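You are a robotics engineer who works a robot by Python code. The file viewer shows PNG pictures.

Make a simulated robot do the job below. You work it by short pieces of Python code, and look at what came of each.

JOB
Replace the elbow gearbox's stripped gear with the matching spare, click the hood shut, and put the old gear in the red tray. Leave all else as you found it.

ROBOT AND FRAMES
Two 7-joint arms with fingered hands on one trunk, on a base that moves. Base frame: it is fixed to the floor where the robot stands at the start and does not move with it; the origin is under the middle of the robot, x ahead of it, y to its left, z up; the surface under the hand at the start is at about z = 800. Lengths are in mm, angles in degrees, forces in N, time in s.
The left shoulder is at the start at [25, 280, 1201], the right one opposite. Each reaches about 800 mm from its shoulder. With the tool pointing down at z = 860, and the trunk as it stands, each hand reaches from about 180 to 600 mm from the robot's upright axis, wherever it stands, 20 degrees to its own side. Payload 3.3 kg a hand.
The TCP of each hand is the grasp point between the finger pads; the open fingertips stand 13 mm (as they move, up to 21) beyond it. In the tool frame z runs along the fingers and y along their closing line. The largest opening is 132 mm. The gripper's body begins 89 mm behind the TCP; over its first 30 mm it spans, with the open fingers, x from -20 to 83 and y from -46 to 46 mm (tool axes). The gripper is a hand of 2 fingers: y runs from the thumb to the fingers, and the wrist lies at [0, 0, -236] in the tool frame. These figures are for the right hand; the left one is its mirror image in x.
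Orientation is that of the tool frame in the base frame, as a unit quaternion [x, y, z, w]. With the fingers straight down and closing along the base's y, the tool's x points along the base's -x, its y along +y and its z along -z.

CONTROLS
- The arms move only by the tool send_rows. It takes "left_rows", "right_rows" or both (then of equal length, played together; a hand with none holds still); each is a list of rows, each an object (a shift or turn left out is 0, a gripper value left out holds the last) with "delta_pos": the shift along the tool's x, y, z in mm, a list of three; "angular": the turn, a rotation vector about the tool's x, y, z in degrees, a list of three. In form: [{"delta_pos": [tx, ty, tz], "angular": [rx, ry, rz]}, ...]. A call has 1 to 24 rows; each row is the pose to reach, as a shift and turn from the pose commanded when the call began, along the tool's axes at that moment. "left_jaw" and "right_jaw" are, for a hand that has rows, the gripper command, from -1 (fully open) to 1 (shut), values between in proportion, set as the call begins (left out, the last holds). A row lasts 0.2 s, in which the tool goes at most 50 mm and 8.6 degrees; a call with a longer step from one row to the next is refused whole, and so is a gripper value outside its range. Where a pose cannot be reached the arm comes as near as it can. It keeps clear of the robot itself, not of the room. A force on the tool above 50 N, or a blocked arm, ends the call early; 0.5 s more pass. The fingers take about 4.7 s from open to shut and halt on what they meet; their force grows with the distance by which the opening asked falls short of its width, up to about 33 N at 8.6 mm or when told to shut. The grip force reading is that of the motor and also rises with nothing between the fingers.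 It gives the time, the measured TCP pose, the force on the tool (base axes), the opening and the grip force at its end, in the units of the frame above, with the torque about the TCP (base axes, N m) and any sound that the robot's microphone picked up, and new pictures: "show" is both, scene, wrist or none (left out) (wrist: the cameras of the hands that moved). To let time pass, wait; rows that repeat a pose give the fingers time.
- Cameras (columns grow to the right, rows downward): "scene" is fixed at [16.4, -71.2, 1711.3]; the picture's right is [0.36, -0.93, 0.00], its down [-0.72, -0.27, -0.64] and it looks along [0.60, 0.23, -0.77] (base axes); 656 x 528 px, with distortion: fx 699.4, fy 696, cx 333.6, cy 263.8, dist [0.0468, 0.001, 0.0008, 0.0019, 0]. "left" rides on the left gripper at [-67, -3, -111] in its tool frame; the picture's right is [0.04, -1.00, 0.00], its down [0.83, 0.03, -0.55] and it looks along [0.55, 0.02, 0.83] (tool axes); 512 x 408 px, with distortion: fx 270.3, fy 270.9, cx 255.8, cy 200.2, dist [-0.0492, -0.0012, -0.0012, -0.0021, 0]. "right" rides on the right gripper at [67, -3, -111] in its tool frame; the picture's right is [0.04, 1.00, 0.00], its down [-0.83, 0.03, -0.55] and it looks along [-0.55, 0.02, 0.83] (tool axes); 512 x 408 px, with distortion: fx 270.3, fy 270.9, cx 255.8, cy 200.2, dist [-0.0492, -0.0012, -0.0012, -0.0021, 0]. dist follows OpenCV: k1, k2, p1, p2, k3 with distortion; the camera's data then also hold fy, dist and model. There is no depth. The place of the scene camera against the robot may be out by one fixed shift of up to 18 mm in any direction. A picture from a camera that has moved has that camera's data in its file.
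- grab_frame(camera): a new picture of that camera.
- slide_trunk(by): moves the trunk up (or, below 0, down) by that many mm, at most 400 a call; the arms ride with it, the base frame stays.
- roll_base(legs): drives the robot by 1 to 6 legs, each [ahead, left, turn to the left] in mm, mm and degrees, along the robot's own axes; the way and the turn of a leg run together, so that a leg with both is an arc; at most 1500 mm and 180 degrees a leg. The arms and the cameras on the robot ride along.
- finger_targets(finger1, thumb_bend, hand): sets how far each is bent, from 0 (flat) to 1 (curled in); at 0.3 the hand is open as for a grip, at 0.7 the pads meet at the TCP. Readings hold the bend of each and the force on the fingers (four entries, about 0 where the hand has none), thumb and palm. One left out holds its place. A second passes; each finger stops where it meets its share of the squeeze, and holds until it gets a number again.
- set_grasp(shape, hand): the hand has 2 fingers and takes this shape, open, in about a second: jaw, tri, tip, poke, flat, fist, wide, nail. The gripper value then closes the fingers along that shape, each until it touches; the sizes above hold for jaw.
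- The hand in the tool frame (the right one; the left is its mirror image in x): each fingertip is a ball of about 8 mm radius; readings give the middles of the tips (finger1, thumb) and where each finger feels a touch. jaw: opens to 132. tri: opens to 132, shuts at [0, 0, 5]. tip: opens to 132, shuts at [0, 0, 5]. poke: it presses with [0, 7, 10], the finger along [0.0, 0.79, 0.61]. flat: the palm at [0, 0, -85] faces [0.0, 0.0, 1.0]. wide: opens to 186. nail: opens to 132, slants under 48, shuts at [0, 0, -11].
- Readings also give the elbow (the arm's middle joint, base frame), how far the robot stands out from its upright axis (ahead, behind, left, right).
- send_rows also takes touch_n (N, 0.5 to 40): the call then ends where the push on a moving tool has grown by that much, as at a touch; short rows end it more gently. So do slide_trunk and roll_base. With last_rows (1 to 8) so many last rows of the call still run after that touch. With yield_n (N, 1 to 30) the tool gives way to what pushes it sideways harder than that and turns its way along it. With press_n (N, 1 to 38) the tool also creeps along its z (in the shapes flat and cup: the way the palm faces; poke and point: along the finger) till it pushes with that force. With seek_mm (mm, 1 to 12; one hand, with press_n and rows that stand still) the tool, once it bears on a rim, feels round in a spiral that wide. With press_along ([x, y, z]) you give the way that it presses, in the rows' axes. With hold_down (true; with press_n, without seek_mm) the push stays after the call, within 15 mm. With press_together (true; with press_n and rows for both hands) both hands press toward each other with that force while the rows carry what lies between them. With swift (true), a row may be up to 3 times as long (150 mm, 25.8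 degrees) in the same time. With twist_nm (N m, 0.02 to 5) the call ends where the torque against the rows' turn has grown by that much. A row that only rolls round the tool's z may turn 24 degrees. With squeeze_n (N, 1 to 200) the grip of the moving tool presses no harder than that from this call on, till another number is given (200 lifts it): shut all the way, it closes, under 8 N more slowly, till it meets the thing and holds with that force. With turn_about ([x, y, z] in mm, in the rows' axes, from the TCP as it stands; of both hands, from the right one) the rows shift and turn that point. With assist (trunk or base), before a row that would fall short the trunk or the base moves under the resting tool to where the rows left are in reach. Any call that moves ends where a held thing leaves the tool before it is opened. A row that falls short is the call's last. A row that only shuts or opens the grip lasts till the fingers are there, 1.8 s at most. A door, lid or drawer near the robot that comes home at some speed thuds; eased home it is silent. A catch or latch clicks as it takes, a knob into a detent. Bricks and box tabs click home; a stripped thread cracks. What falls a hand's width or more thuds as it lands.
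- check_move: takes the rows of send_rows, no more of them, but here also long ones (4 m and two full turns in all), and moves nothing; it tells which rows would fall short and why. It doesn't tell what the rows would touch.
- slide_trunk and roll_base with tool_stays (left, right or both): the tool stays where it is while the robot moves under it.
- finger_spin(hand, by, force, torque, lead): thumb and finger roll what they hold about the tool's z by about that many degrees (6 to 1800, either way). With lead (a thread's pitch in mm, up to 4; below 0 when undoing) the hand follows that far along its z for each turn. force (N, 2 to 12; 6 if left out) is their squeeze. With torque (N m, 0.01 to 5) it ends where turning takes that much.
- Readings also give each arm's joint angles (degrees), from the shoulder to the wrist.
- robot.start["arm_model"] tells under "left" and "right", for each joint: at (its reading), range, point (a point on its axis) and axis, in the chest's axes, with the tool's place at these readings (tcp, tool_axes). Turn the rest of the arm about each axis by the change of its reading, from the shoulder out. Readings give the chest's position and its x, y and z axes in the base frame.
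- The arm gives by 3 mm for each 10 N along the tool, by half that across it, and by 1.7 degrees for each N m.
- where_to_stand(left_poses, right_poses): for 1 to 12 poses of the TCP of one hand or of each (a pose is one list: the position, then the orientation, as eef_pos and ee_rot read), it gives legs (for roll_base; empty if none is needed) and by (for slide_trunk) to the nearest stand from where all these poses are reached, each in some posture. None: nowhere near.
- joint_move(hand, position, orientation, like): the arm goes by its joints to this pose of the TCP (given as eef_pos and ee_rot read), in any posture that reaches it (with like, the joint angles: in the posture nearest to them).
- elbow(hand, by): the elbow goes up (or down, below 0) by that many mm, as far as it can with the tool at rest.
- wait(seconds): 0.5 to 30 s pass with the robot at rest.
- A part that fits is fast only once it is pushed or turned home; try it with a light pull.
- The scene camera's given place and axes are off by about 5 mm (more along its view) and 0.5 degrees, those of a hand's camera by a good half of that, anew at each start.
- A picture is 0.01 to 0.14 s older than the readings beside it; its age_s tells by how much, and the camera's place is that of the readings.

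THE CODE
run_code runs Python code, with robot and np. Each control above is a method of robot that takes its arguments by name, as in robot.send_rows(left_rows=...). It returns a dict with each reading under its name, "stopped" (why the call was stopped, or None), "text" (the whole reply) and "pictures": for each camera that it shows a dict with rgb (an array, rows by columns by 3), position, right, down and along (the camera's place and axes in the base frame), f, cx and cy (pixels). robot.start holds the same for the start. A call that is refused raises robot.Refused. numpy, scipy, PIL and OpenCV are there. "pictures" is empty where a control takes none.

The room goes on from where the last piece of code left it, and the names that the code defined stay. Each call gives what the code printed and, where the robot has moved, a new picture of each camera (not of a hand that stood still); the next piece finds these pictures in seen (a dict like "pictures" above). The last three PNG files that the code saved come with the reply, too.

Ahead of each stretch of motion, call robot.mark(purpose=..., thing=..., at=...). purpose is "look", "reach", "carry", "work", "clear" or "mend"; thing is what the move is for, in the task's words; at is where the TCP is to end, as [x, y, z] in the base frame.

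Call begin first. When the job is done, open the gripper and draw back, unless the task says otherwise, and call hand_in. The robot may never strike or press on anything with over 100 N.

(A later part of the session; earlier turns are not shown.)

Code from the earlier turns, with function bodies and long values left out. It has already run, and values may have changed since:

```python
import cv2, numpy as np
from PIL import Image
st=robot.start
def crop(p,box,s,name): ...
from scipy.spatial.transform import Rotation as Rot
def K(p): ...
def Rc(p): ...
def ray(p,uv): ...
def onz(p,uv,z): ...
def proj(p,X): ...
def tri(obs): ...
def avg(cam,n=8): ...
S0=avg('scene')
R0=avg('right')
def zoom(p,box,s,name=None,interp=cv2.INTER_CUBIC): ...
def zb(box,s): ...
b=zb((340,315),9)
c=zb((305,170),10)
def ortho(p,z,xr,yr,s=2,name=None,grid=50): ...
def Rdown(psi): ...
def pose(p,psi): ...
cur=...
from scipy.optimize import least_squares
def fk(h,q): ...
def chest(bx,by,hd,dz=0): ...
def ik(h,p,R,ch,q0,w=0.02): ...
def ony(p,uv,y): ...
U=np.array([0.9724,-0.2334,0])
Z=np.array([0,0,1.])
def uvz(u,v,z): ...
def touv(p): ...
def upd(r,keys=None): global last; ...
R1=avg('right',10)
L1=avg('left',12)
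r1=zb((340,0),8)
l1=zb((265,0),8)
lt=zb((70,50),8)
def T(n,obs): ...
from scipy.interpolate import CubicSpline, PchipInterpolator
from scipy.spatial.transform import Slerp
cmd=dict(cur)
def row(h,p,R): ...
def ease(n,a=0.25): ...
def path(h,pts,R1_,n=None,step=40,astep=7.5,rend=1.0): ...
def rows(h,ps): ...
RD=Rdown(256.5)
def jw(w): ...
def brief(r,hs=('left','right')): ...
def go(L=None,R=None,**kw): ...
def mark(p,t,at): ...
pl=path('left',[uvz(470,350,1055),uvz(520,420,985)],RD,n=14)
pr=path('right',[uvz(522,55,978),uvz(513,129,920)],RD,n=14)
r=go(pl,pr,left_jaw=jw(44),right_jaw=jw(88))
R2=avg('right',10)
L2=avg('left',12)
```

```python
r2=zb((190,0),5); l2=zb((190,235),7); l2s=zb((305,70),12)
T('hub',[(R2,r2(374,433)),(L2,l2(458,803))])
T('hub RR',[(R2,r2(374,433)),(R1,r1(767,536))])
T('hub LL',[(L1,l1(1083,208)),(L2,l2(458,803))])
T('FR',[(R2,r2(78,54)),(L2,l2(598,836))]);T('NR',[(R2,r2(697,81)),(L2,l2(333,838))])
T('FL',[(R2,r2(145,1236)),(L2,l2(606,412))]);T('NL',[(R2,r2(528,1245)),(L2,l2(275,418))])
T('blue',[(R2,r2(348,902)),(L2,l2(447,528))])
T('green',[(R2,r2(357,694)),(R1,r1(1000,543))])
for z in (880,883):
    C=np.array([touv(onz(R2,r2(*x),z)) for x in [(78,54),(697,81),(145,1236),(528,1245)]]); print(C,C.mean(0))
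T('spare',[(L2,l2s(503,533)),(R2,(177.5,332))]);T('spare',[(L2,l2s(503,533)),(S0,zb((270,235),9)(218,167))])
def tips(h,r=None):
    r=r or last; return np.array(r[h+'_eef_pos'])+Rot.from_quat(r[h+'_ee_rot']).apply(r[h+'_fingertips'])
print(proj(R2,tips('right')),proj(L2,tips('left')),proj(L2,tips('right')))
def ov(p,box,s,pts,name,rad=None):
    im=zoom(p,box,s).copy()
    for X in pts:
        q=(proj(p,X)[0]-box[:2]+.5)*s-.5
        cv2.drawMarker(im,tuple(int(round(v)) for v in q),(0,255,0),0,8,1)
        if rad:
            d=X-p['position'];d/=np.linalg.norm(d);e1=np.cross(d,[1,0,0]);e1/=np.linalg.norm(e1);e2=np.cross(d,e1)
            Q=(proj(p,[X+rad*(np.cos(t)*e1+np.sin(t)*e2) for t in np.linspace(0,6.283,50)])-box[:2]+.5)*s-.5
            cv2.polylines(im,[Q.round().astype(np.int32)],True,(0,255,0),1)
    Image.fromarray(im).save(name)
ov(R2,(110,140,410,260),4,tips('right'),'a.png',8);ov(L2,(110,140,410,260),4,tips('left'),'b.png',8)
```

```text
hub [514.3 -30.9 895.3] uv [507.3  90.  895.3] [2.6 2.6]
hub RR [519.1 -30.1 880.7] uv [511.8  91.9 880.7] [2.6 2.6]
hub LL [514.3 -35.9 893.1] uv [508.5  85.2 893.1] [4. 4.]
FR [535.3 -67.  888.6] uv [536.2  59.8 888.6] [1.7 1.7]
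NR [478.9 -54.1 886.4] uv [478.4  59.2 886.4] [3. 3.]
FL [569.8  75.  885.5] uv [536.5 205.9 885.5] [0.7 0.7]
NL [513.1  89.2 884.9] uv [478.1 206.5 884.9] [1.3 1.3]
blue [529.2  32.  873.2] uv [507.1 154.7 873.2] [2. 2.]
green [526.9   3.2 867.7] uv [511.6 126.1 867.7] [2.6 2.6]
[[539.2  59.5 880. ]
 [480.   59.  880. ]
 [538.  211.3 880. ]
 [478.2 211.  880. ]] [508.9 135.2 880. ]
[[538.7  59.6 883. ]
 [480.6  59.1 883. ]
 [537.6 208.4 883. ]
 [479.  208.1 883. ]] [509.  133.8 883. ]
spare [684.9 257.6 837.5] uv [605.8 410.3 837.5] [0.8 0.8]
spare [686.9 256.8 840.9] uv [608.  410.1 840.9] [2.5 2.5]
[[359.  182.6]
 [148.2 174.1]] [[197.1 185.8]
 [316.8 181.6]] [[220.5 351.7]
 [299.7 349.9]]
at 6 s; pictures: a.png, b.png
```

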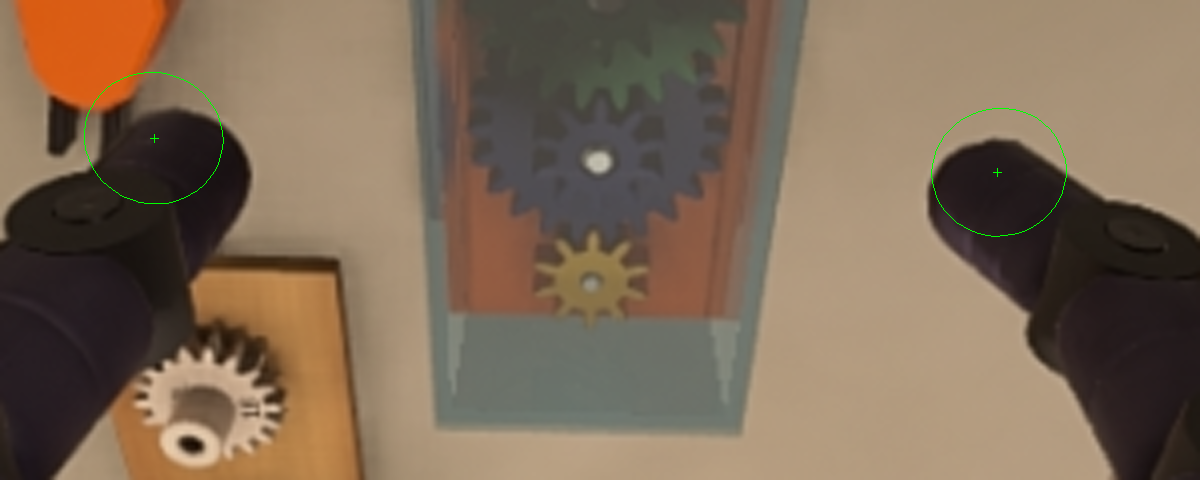

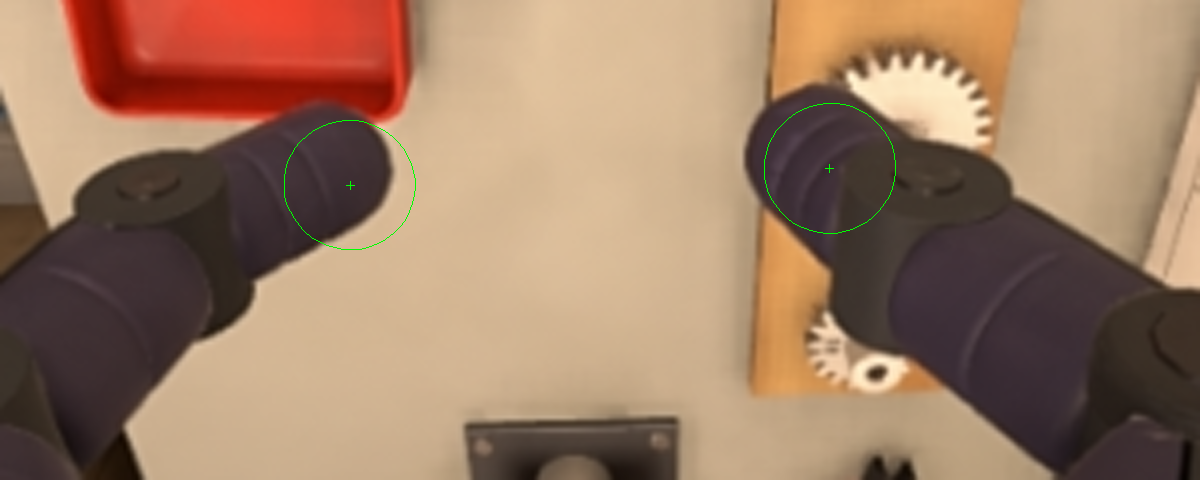

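```python
s1=zb((270,235),9); c0=lambda u,v:(260+u/5-.5,160+v/5-.5); ft=zb((110,140),4); b0=lambda u,v:(250+u/4.5-.5,230+v/4.5-.5)
pics={'S0':S0,'R0':R0,'R1':R1,'R2':R2,'L1':L1,'L2':L2}
obs={'hub':{'S0':b(911,545),'R0':c(656,868),'R1':r1(767,536),'L1':l1(1083,208),'R2':r2(374,433),'L2':l2(458,803)},
'green':{'S0':b(713,483),'R1':r1(1000,543),'L1':l1(793,207),'R2':r2(357,694),'L2':l2(458,657)},
'blue':{'S0':b(524,408),'R1':r1(1232,554),'L1':l1(531,209),'R2':r2(348,902),'L2':l2(447,528)},
'yellow':{'S0':b(345,333),'L1':l1(278,213),'R2':r2(339,1054),'L2':l2(441,389)},
'FR':{'S0':b(1186,540),'R0':c(285,941),'R1':r1(322,808),'R2':r2(78,54),'L2':l2(598,836)},
'NR':{'R1':r1(484,155),'L1':l1(1228,452),'R2':r2(697,81),'L2':l2(333,838)},
'FL':{'S0':b(350,80),'R2':r2(145,1236),'L2':l2(606,412)},
'NL':{'S0':b(143,338),'L1':l1(140,470),'R2':r2(528,1245),'L2':l2(275,418),'R0':c0(1027,461)},
'sNR':{'S0':b(905,1087),'R0':c(351,168),'R1':r1(227,122)},
'sFR':{'S0':b(1110,775),'R0':c(155,548),'R1':r1(110,695)},
'sNL':{'S0':b(129,620),'L2':l2(285,115)},
'spare':{'S0':s1(218,167),'L2':l2s(503,533),'R0':c0(1154,722)},
'sp3':{'S0':s1(908,537),'L2':ft(877,373),'R2':ft(191,444)},
'disc':{'S0':b0(1151,574),'R0':c0(132,554),'R1':(322,170)}}
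known=[('R2',ft(994,204),tips('right')[0]),('R2',ft(183,177),tips('right')[1]),('L2',ft(325,168),tips('left')[0]),('L2',ft(811,150),tips('left')[1]),('L2',l2(188,800),tips('right')[0]),('L2',l2(740,793),tips('right')[1])]
def adj(p,d):
    q=dict(p); M=Rc(p); q['position']=p['position']+M@d[:3]; M2=M@Rot.from_rotvec(np.radians(d[3:6])).as_matrix()
    q['right'],q['down'],q['along']=M2.T; return q
def BA():
    names=list(obs); pn=list(pics)
    X0=np.array([tri([(pics[k],uv) for k,uv in obs[n].items()])[0] for n in names])
    def un(x): 
        cam=dict(zip('SRL',x[:18].reshape(3,6))); pp=dict(zip(pn,x[18:18+6*len(pn)].reshape(-1,6))); return cam,pp,x[18+6*len(pn):].reshape(-1,3)
    def f(x):
        cam,pp,X=un(x); res=[]
        Q={k:adj(pics[k],cam[k[0]]+pp[k]) for k in pn}
        for n,Xi in zip(names,X):
            for k,uv in obs[n].items(): res+=list((proj(Q[k],Xi)[0]-uv)/0.4)
        for k,uv,Xi in known:
            own=np.linalg.norm(Xi-pics[k]['position'])<200
            res+=list((proj(adj(pics[k],cam[k[0]]) if own else Q[k],Xi)[0]-uv)/1.0)
        res+=list(cam['S']/[10,10,10,.5,.5,.5])+list(cam['R']/[3,3,4,.3,.3,.3])+list(cam['L']/[3,3,4,.3,.3,.3])
        for k in pn: res+=list(pp[k]/[.7,.7,.7,.1,.1,.1])
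        return np.array(res)
    s=least_squares(f,np.r_[np.zeros(18+6*len(pn)),X0.ravel()],loss='soft_l1')
    cam,pp,X=un(s.x); print('rms',np.sqrt(np.mean(s.fun**2)))
    with np.printoptions(precision=2):
        print(cam);print(pp)
    for n,Xi in zip(names,X): print(n,touv(Xi))
    return cam,dict(zip(names,X))
CAM,PT=BA()
print(touv(np.mean([PT[k] for k in ('FR','NR','FL','NL')],0)))
```

```text
rms 0.6798936271153517
{'S': array([ 1.43,  2.72, -4.91, -0.09,  0.04, -0.02]), 'R': array([-0.59, -4.12, -5.96, -0.11, -0.3 ,  0.54]), 'L': array([ 2.34,  1.94,  2.25, -0.03,  0.14, -0.22])}
{'S0': array([ 0.01,  0.01, -0.02, -0.  ,  0.  , -0.  ]), 'R0': array([-0.2 ,  0.27, -0.38, -0.04,  0.05, -0.01]), 'R1': array([ 0.25,  1.01, -0.02, -0.03, -0.07,  0.06]), 'R2': array([ 0.65, -0.25,  0.05,  0.02,  0.02,  0.  ]), 'L1': array([-0.09, -0.18,  0.29,  0.  , -0.03, -0.01]), 'L2': array([ 0.34,  0.47, -0.14, -0.01,  0.05, -0.02])}
hub [509.9  84.1 894. ]
green [510.1 116.9 880.5]
blue [509.9 149.9 872.4]
yellow [510.  182.5 863.8]
FR [538.6  52.6 885.7]
NR [480.7  52.7 885.2]
FL [539.4 201.9 884.9]
NL [480.6 202.5 884.9]
sNR [476.9  56.2 804.1]
sFR [542.7  55.2 805.1]
sNL [476.5 199.7 805.7]
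spare [610.2 406.9 836.1]
sp3 [610.  256.5 836.2]
disc [641.4  36.1 810.4]
[509.8 127.4 885.2]
at 6 s; pictures: none, as the robot has not moved
```

```python
def sync(h): cmd[h]=cur[h]
sync('right')
HG=uvz(510,127.4,874)
mark('reach',"elbow gearbox's hood",HG)
r=go(R=path('right',[HG],RD,n=4),right_jaw=jw(72))
r=go(R=[(HG,RD)]*2,right_jaw=1); print(r['text'])
```

```text
t 7.5 stopped: None
right uvz [508.5 128.1 874.4] rot [-0.1  0.1  0. ] F [0.4 0.2 0.2] M [-0.03, -0.02, -0.01] w 69.6 g 0.0 [0.0, 0.1, 0.1, 0.0, 0.0, 0.0] [[-0.5, 42.3, 4.9], [-0.3, -44.1, 4.7]]
   right joints allow a turn about the tool's z of : [160.0, 0.0]
t 9.0 stopped: None
right uvz [510.5 128.5 873.9] rot [-0.1  0.1  0. ] F [ 1.6 -0.8 -0.1] M [0.03, 0.04, 0.0] w 52.3 g 32.5 [29.7, 0.1, 0.0, 0.1, 31.5, 0.0] [[0.1, 34.8, 4.9], [0.1, -34.0, 3.1]]
   left_mean force : [0.01, 0.15, 0.11]
   right_mean force : [0.44, 0.01, 0.18]
   right_touch : [[0.3, 28.6, 4.7], [0.3, -29.4, 2.9]]
   right joints allow a turn about the tool's z of : [160.0, 0.0]
time: 9.0
left_eef_pos: [603.8, 287.8, 987.4]
left_ee_rot: [-0.619, 0.785, -0.002, -0.002]
left_ft_force: [-0.1, 0.4, 0.1]
left_mean force: [0.01, 0.15, 0.11]
left_moment: [-0.02, 0.0, 0.0]
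left_width: 43.7
left_grip_force: 0.2
left_shape: jaw
left_bend: [0.57, 0.57]
left_finger forces: [0.0, 0.0, 0.0, 0.0, 0.0, 0.0]
left_fingertips: [[0.2, 29.7, 5.1], [0.4, -29.7, 5.4]]
left_joint angles: [130.2, 43.8, -120.0, 124.5, -73.1, 21.2, -13.5]
left_elbow: [526.1, 475.4, 1333.2]
right_eef_pos: [526.4, 5.8, 873.9]
right_ee_rot: [-0.619, 0.785, 0.0, -0.001]
right_ft_force: [1.4, -1.2, -0.1]
right_mean force: [0.44, 0.01, 0.18]
right_moment: [0.03, 0.04, 0.0]
right_width: 52.3
right_grip_force: 32.5
right_shape: jaw
right_bend: [0.55, 0.54]
right_finger forces: [29.7, 0.1, 0.0, 0.1, 31.5, 0.0]
right_fingertips: [[0.1, 34.8, 4.9], [0.1, -34.0, 3.1]]
right_touch: [[0.3, 28.6, 4.7], [0.3, -29.4, 2.9]]
right_joint angles: [109.6, -15.7, -118.0, 91.1, -56.8, 16.8, 17.7]
right_elbow: [455.0, -164.0, 1276.1]
right joints allow a turn about the tool's z of: [160.0, 0.0]
trunk travel left (down, up): [-483.0, 278.0]
robot x, y, heading: [217.4, 74.2, -13.3]
stands out: [399.0, 308.0, 537.0, 342.0]
chest position: [223.2, 73.7, 1202.4]
chest axes: [[0.9729, -0.2295, -0.0276], [0.2295, 0.9733, -0.0017], [0.0272, -0.0046, 0.9996]]
at 9 s; pictures: scene, right
```

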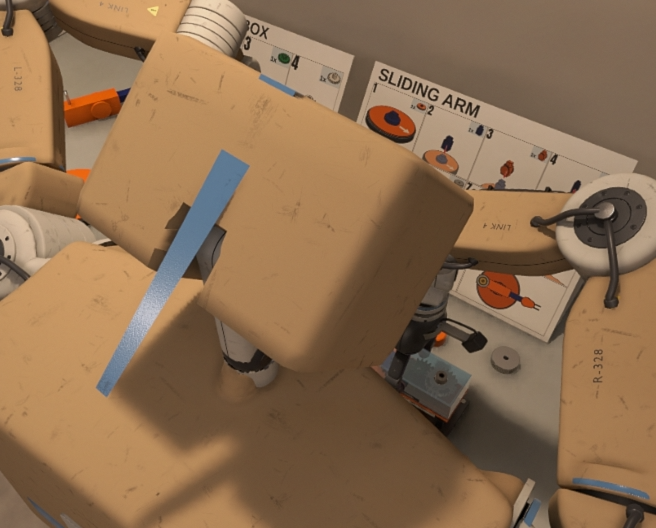

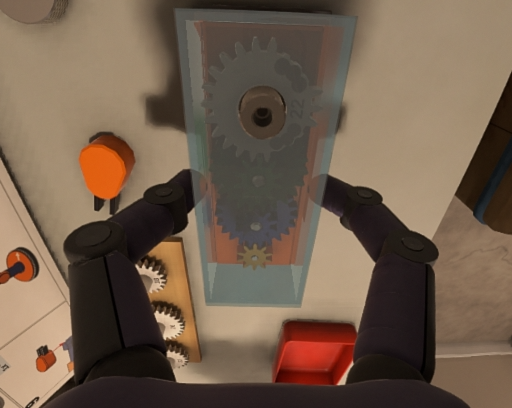

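```python
R3=avg('right',10); L3=avg('left',12); S3=avg('scene',6); HOME=cur['right']; rHOME=last
mark('work',"elbow gearbox's hood",HG+Z*12)
r=go(R=[(HG+Z*d,RD) for d in (2,4,6,8,10,12)])
```

```text
diff 11.672514871834151
diff 11.401239532271243
diff 0.816388927383592
t 10.5 stopped: None
right uvz [511.1 127.7 886.6] rot [-0.1 -0.1  0. ] F [ 0.1  0.2 -0.9] M [-0.02, 0.0, 0.0] w 52.0 g 33.1 [31.3, 0.0, 0.0, 0.1, 31.2, 0.1] [[0.1, 34.8, 4.9], [0.1, -34.0, 3.1]]
   right_touch : [[0.1, 29.1, 4.9], [-0.4, -28.9, 3.7]]
   right joints allow a turn about the tool's z of : [160.0, -10.0]
   heard : pop
at 11 s; pictures: scene, right
```

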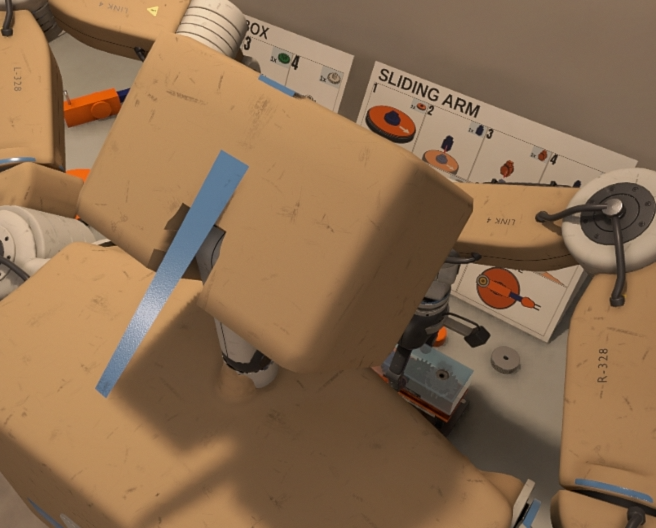

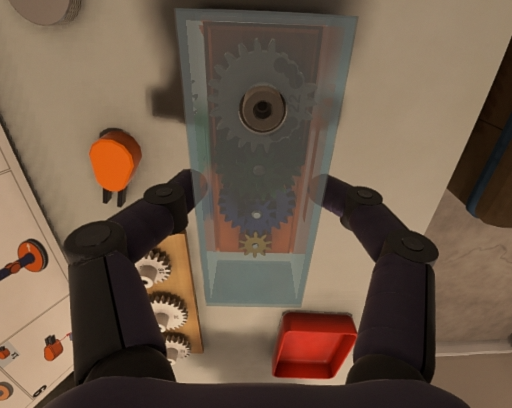

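```python
sync('left')
PARK=uvz(510,-150,948)
lift=[(HG+Z*d,RD) for d in (20,34,50,63)]
c_=cmd['right']; cmd['right']=lift[-1]
pr=lift+path('right',[uvz(510,100,950),PARK],RD,n=12); cmd['right']=c_
pl=[cmd['left']]*4+path('left',[uvz(512,160,958),uvz(510,84,922)],RD,n=12)
print([round(float(touv(a[0])[1]-touv(b_[0])[1])) for a,b_ in zip(pl,pr)])
ck=robot.check_move(left_rows=rows('left',pl+[(uvz(510,84,888),RD)]),right_rows=rows('right',pr+[pr[-1]]))['text']; print(ck)
if ck.startswith('every'):
    mark('carry',"elbow gearbox's hood",PARK)
    r=go(pl,pr,left_jaw=jw(34))
```

```text
[293, 293, 293, 293, 291, 284, 278, 271, 264, 257, 251, 244, 239, 236, 235, 234]
left hand would fall short: row 15, 16, 17 (row 15: the arm would meet the robot's body; short by 20.0 mm and 0.0 degrees; the last pose is in reach with the trunk moved by -350.0 mm; with assist the robot looks for a place from which the rows are in reach)
left fingertips at the last pose, as now bent (base frame): [[488.0, -30.0, 880.0], [545.0, -44.0, 880.0]]
right fingertips at the last pose, as now bent (base frame): [[428.0, -257.0, 944.0], [494.0, -273.0, 945.0]]
at 11 s; pictures: scene
```

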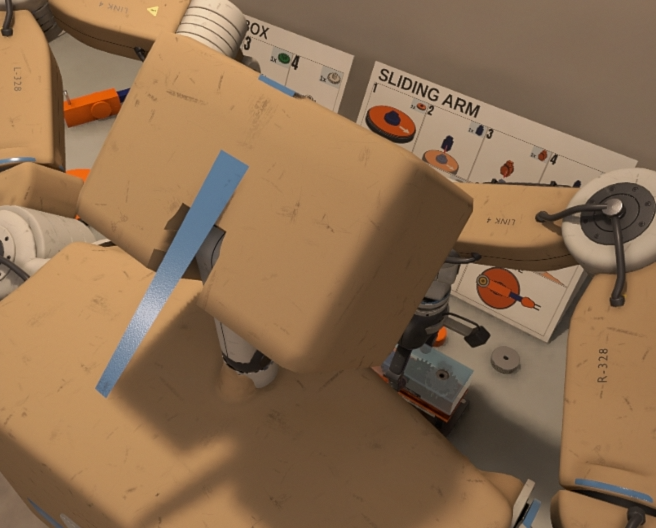

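```python
def RT(t): return Rot.from_rotvec(-U*np.radians(t))*RD
print(touv(RT(10).as_matrix()[:,2]))
for pv,t in [(-150,0),(-250,0),(-150,6),(-150,10),(-150,15)]:
    c_=cmd['right']; cmd['right']=lift[-1]
    pr=lift+path('right',[uvz(510,100,950),uvz(510,pv,948)],RD,n=12); cmd['right']=c_
    pl=[cmd['left']]*4+path('left',[uvz(512,160,958),uvz(510,84,922)],RT(t),n=12)
    print(pv,t,robot.check_move(left_rows=rows('left',pl+[(uvz(510,84,888),RT(t))]),right_rows=rows('right',pr+[pr[-1]]))['text'].split('\n')[0])
print(robot.check_move(left_rows=rows('left',pl))['text'].split('\n')[0])
for z in (888,922):
    print(robot.where_to_stand(left_poses=[pose(uvz(510,84,z),256.5)])['text'])
```

```text
[ 0.  -0.2 -1. ]
-150 0 left hand would fall short: row 15, 16, 17 (row 15: the arm would meet the robot's body; short by 20.0 mm and 0.0 degrees; the last pose is in reach with the trunk moved by -350.0 mm; with assist the robot looks for a place from which the rows are in reach)
-250 0 left hand would fall short: row 15, 16, 17 (row 15: the arm would meet the robot's body; short by 20.0 mm and 0.0 degrees; the last pose is in reach with the trunk moved by -350.0 mm; with assist the robot looks for a place from which the rows are in reach)
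-150 6 every row is in reach
-150 10 every row is in reach
-150 15 every row is in reach
left hand would fall short: row 13, 14, 15, 16 (row 13: the arm would meet the other arm; short by 31.0 mm and 1.0 degrees; the last pose is in reach with the trunk moved by -300.0 mm; with assist the robot looks for a place from which the rows are in reach)
legs: [[-75.0, -75.0, 0.0]]
by: 0.0
legs: [[-75.0, -75.0, 0.0]]
by: 0.0
at 11 s; pictures: scene
```

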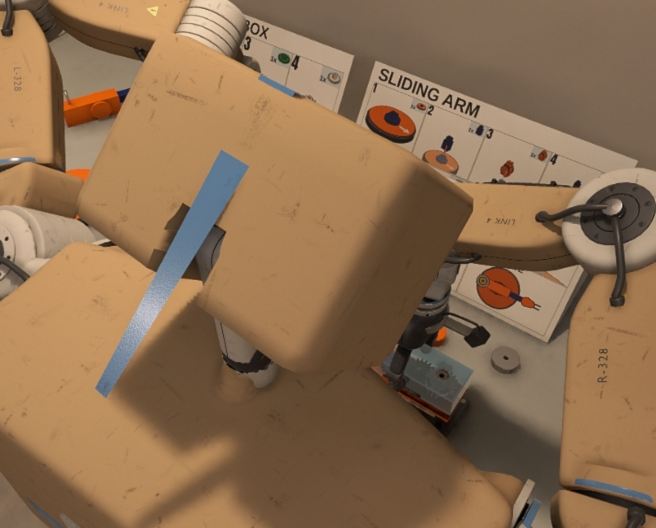

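```python
RL=RT(12)
c_=cmd['right']; cmd['right']=lift[-1]
pr=lift+path('right',[uvz(510,100,950),PARK],RD,n=12); cmd['right']=c_
pl=[cmd['left']]*4+path('left',[uvz(512,160,958),uvz(510,85,922)],RL,n=12)
ck=robot.check_move(left_rows=rows('left',pl+[(uvz(510,85,888),RL)]),right_rows=rows('right',pr+[pr[-1]]))['text']; print(ck)
if ck.startswith('every'):
    mark('carry',"elbow gearbox's hood",PARK)
    r=go(pl,pr,left_jaw=jw(34)); print(r['left_joint angles'])
```

```text
every row is in reach
left fingertips at the last pose, as now bent (base frame): [[488.0, -30.0, 880.0], [545.0, -44.0, 880.0]]
right fingertips at the last pose, as now bent (base frame): [[428.0, -257.0, 944.0], [494.0, -273.0, 945.0]]
t 14.9 stopped: None
left uvz [510.7  84.9 918.6] rot [-11.6   0.1   0. ] F [-1.1 -0.1  0.2] M [0.0, -0.03, 0.0] w 33.7 g 0.1 [0.0, 0.0, 0.0, 0.0, 0.1, 0.1] [[0.2, 24.9, 5.2], [-0.5, -25.6, 4.1]]
right uvz [ 511.7 -148.2  949.1] rot [-0.2  0.3 -0.1] F [ 0.   1.1 -0.6] M [0.03, 0.02, 0.01] w 52.0 g 33.3 [31.4, 0.1, 0.0, 0.1, 31.3, 0.1] [[0.1, 34.8, 4.9], [0.1, -34.0, 3.1]]
   right_touch : [[-0.1, 28.5, 4.9], [0.2, -29.6, 3.8]]
   left joints allow a turn about the tool's z of : [130.0, -160.0]
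   right joints allow a turn about the tool's z of : [180.0, -170.0]
[109.7, -6.8, -108.2, 97.0, -56.0, 12.4, 16.6]
at 15 s; pictures: scene, right, left
```

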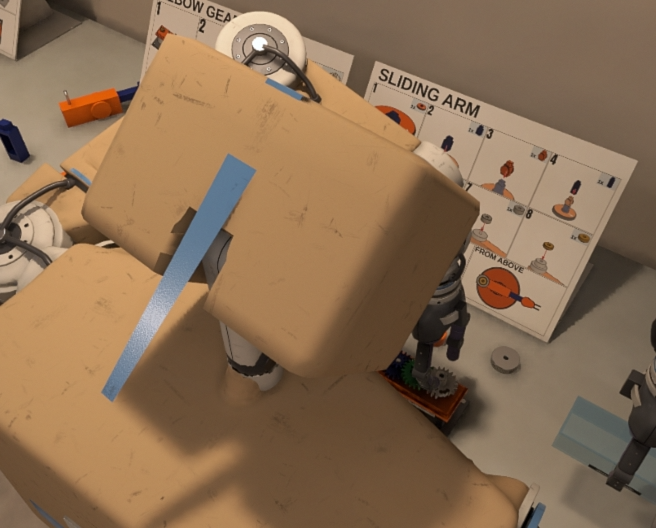

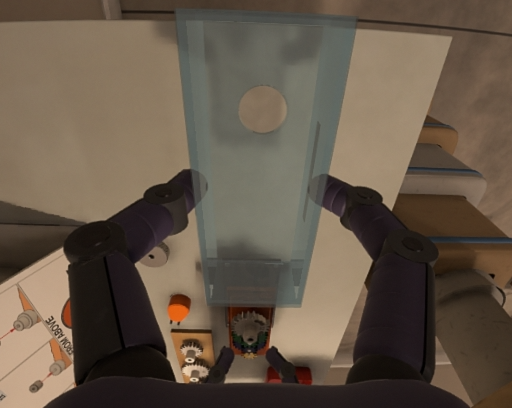

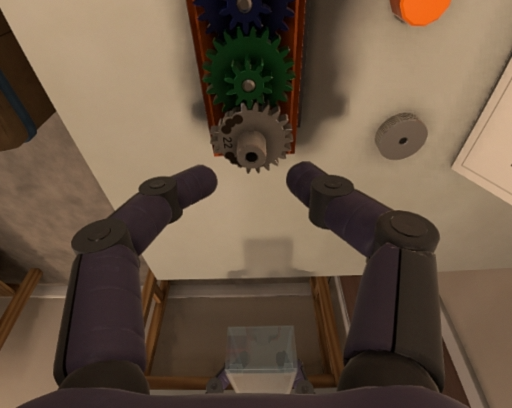

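```python
R4=avg('right',10); L4=avg('left',12); S4=avg('scene',6); r4=last
def bright(p,g=0.6):
    q=dict(p); q['rgb']=(255*(p['rgb']/255.)**g).astype(np.uint8); return q
def cal(p,k): return adj(p,CAM[k])
ov(bright(cal(L4,'L')),(170,0,340,210),6,list(tips('left'))+[PT['hub'],PT['green'],PT['blue']],'a.png',8)
zoom(bright(S4),(375,320,485,440),10,'b.png'); zoom(bright(R4),(200,295,300,390),10,'c.png');
```

```text
diff 6.327205882352941
diff 0.8890500536151961
diff 0.8148703113451589
at 15 s; pictures: a.png, b.png, c.png
```

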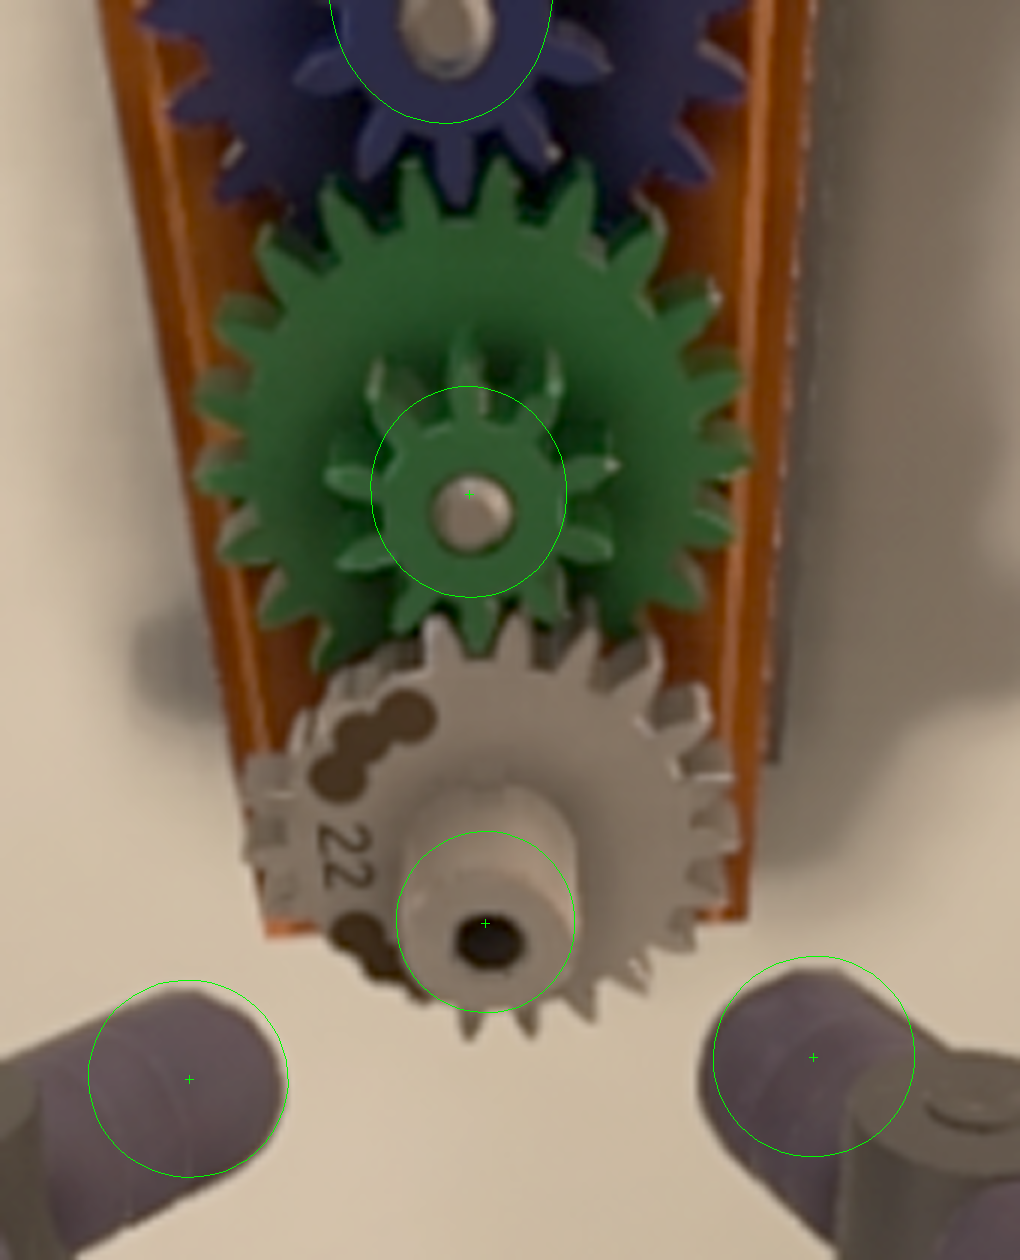

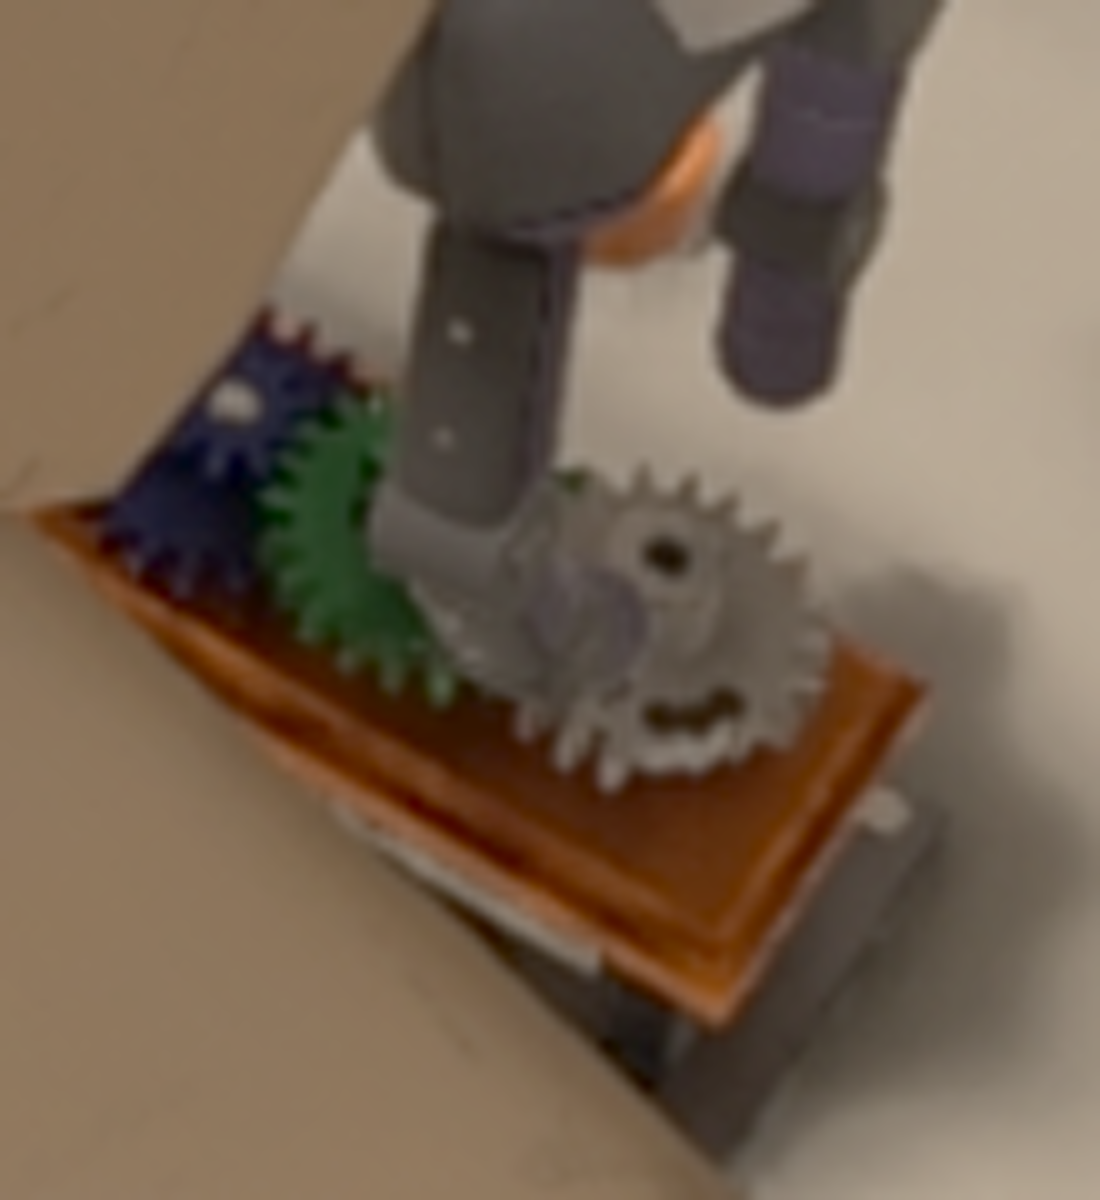

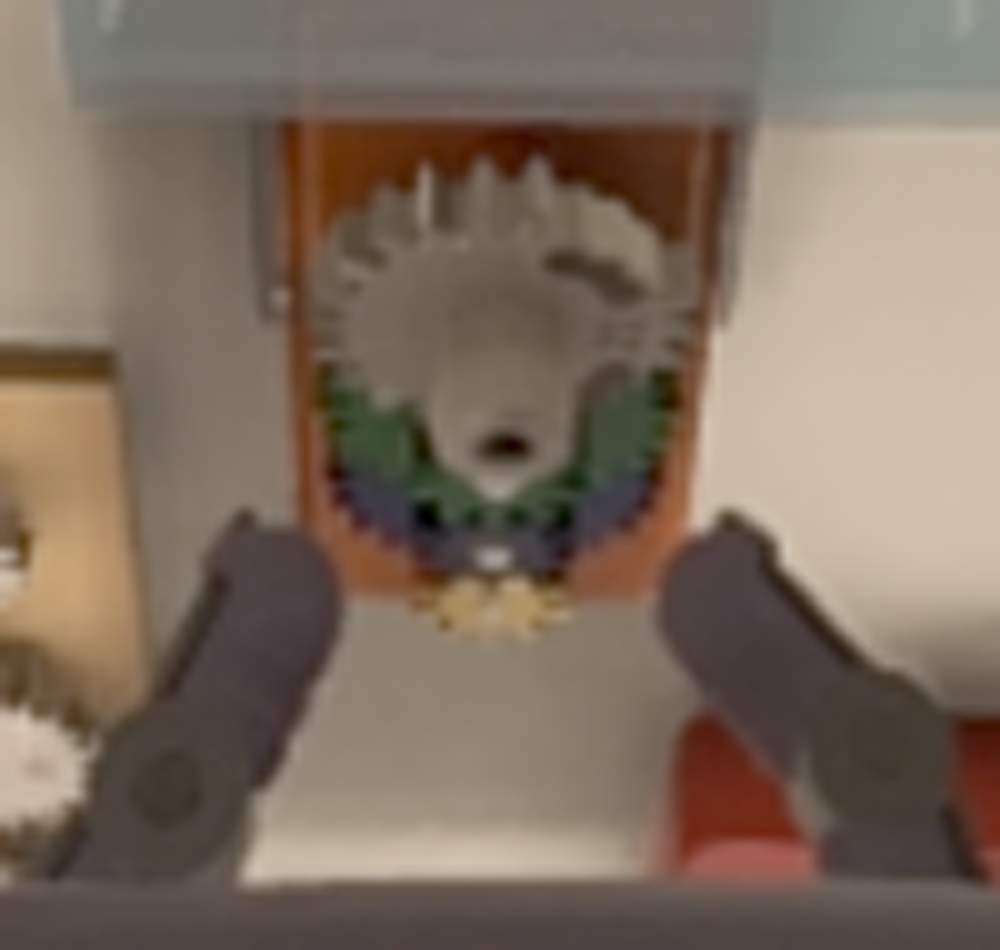

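```python
l4=zb((170,0),6); s4=zb((375,320),10); r4z=zb((200,295),10)
pics.update(L4=L4,R4=R4,R3=R3)
obs['hub'].update(L4=l4(490,942),R4=r4z(505,445))
obs['green'].update(L4=l4(472,516))
obs['blue'].update(L4=l4(447,26),R4=r4z(492,557))
obs['disc'].update(L4=(402.3,141.3))
tl=tips('left',r4)
known+=[('L4',l4(181,1088),tl[0]),('L4',l4(800,1068),tl[1]),('R4',r4z(722,598),tl[0]),('R4',r4z(281,596),tl[1]),('S0',s4(780,347),tl[1])]
pics.pop('R3')
CAM,PT=BA()
p=cal(L4,'L')
H=tri([(p,l4(490,942)),(cal(R4,'R'),r4z(505,445))]); print(touv(H[0]),H[1]); H=H[0]
tp=[(434,617),(514,616),(594,636),(662,667),(711,717),(738,777),(740,842),(726,900),(696,952),(650,995),(594,1023),(533,1040),(469,1044),(246,797),(243,858),(264,918)]
def circ(P):
    A=np.c_[2*P[:,0],2*P[:,1],np.ones(len(P))]; s=np.linalg.lstsq(A,(P[:,:2]**2).sum(1),rcond=None)[0]; return s[:2],np.sqrt(s[2]+s[0]**2+s[1]**2)
for dz in (12,14,16,18):
    Pp=np.array([touv(onz(p,l4(*t),H[2]-dz)) for t in tp]); cc,rr=circ(Pp)
    an=np.degrees(np.arctan2(Pp[:,1]-cc[1],Pp[:,0]-cc[0]))
    print(dz,cc,rr,np.degrees(np.angle(np.mean(np.exp(1j*np.radians(an-90)*22))))/22)
p=cal(L2,'L'); Hs=onz(p,l2s(503,533),PT['spare'][2]); print(touv(Hs))
tp2=[(450,178),(532,171),(612,205),(678,250),(722,320),(740,397),(738,478),(712,560),(667,632),(610,692),(538,735),(460,757),(380,760),(305,742),(247,696),(200,643),(175,570),(172,487),(183,405),(218,322),(278,258),(362,210)]
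for dz in (14,16):
    Pp=np.array([touv(onz(p,l2s(*t),Hs[2]-dz)) for t in tp2]); cc,rr=circ(Pp)
    an=np.degrees(np.arctan2(Pp[:,1]-cc[1],Pp[:,0]-cc[0]))
    print(dz,cc,rr,len(tp2),np.degrees(np.angle(np.mean(np.exp(1j*np.radians(an-90)*22))))/22)
```

```text
rms 0.7215818230195729
{'S': array([ 1.21,  3.23, -6.54,  0.  ,  0.04, -0.13]), 'R': array([-0.69, -4.18, -6.72, -0.3 , -0.25,  0.46]), 'L': array([ 2.9 ,  1.52,  1.09, -0.05,  0.1 , -0.3 ])}
{'S0': array([ 0.01,  0.02, -0.03,  0.  ,  0.  , -0.01]), 'R0': array([-0.43,  0.44, -0.26, -0.06,  0.01, -0.02]), 'R1': array([ 0.31,  1.67, -0.04, -0.03, -0.06,  0.08]), 'R2': array([ 0.15, -0.08,  0.06,  0.02, -0.  ,  0.01]), 'L1': array([-0.17,  0.04,  0.34, -0.03, -0.03, -0.01]), 'L2': array([ 0.39,  1.03, -0.09, -0.02,  0.06, -0.01]), 'L4': array([-0.13, -0.61, -0.27,  0.04, -0.02, -0.01]), 'R4': array([ 0.26,  0.43, -0.26, -0.04,  0.04, -0.03])}
hub [510.5  84.2 895. ]
green [510.6 117.1 881.6]
blue [510.4 149.9 873.8]
yellow [510.5 182.7 865. ]
FR [539.2  52.9 886.9]
NR [481.4  52.8 886.2]
FL [539.9 202.3 886. ]
NL [481.1 202.6 886. ]
sNR [477.8  56.3 804.9]
sFR [543.6  55.4 806.3]
sNL [477.  199.9 806.9]
spare [610.3 407.4 837.7]
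sp3 [610.4 257.1 837.5]
disc [641.9  36.2 812.6]
[510.8  83.1 894.6] [0.19871470077422093, 0.19871470077429262]
12 [510.9  84.9] 23.602360371198436 -8.048927553789087
14 [510.8  83.6] 23.960416394695642 -8.048927553790456
16 [510.7  82.3] 24.318472418197103 -8.048927553791499
18 [510.7  81. ] 24.676528441689555 -8.048927553791636
[609.4 408.5 837.7]
14 [609.1 408.9] 24.34740529970341 22 -8.120324053593391
16 [609.7 408.3] 24.524758119713084 22 -8.120324053593471
at 15 s; pictures: none, as the robot has not moved
```

```python
sync('left')
GG=uvz(510.6,84.6,893.8)
mark('reach','stripped gear',GG)
r=go(L=path('left',[GG],RL,n=5),left_jaw=jw(25),touch_n=3)
L5=avg('left',8); R5=avg('right',8); r5=last
ov(bright(cal(L5,'L')),(170,80,340,250),6,list(tips('left'))+[H],'a.png',8)
zoom(bright(R5),(200,295,300,390),10,'c.png');
```

```text
t 16.9 stopped: stopped in row 5 (left hand): the force on the tool changed by as much as was asked; the commanded pose now lies on the row's line, as far along as the tool got
left uvz [510.8  84.1 895.1] rot [-12.   -0.   -0.1] F [-0.3  0.3  1.9] M [-0.01, 0.0, -0.01] w 26.0 g 0.1 [0.9, 0.0, 0.0, 0.0, 0.4, 0.0] [[0.7, 19.6, 4.8], [-0.2, -21.0, 4.7]]
   left_touch : [[-2.4, 18.8, 13.8], None]
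   right_touch : [[0.3, 29.1, 5.3], [-0.2, -29.3, 4.3]]
   left joints allow a turn about the tool's z of : [120.0, -170.0]
   stopped in row 5 (left hand) : the force on the tool changed by as much as was asked; the commanded pose now lies on the row's line, as far along as the tool got
diff 2.673437180861928
diff 1.563009025224673
at 17 s; pictures: scene, left, a.png, c.png
```

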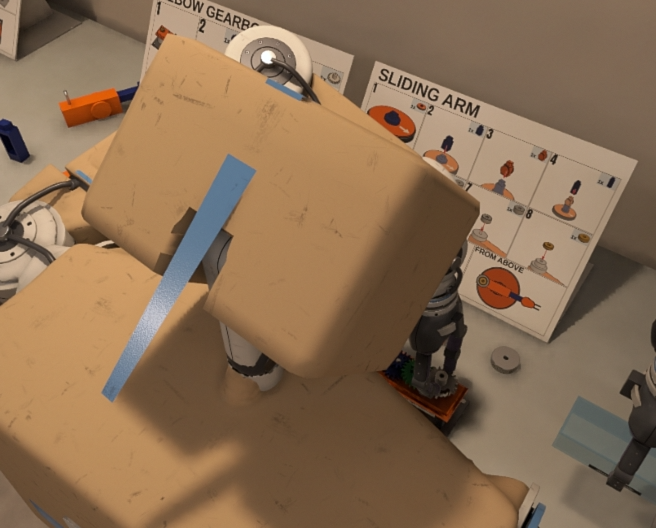

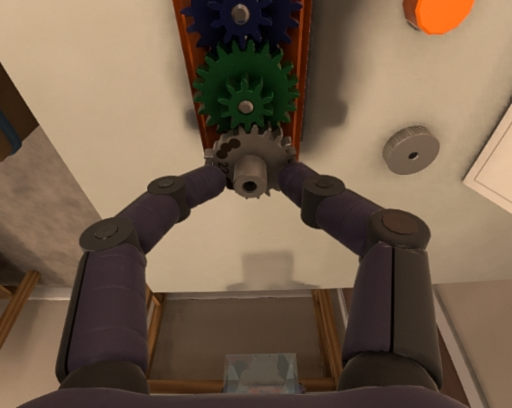

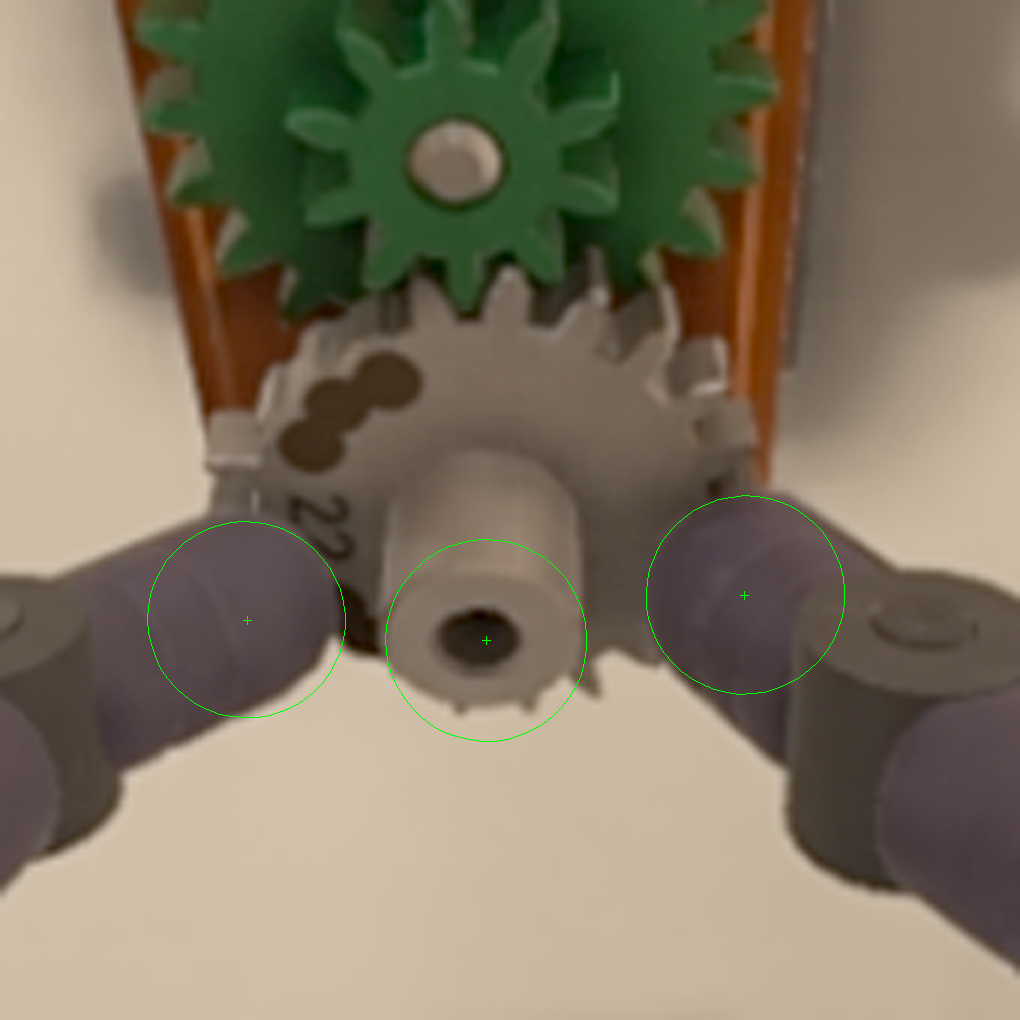

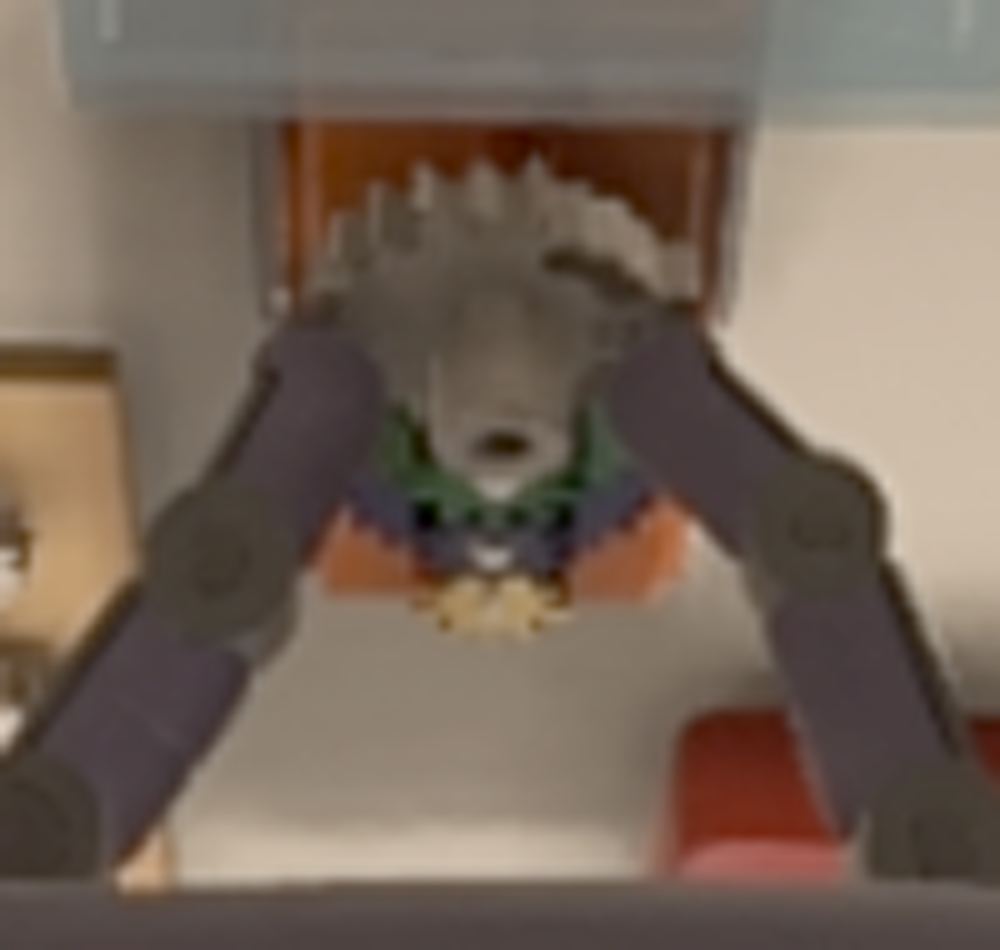

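```python
GG=uvz(510.4,85.0,895.7)
mark('reach','stripped gear',GG)
r=go(L=[(GG,RL)]*3,left_jaw=1,squeeze_n=15)
L6=avg('left',10); R6=avg('right',8); r6=last
ov(bright(cal(L6,'L')),(170,80,340,250),6,list(tips('left'))+[H],'a.png',8)
```

```text
t 18.0 stopped: None
left uvz [508.9  85.4 895.5] rot [-12.   -0.2  -0.1] F [-0.2  0.8 -0.1] M [0.03, -0.01, 0.02] w 13.1 g 15.0 [7.1, 0.0, 0.0, 0.0, 7.3, 0.1] [[-0.5, 13.0, 5.3], [0.2, -14.5, 4.6]]
   left_mean force : [0.02, 0.03, 0.44]
   left_touch : [[-1.0, 6.3, 5.2], [-0.3, -9.0, 3.9]]
   right_mean force : [-0.15, 0.03, -0.86]
   right_touch : [[-0.5, 29.7, 5.3], [0.1, -28.7, 3.4]]
   left joints allow a turn about the tool's z of : [130.0, -160.0]
diff 1.9200080422794117
diff 4.196876276552287
at 18 s; pictures: scene, left, a.png
```

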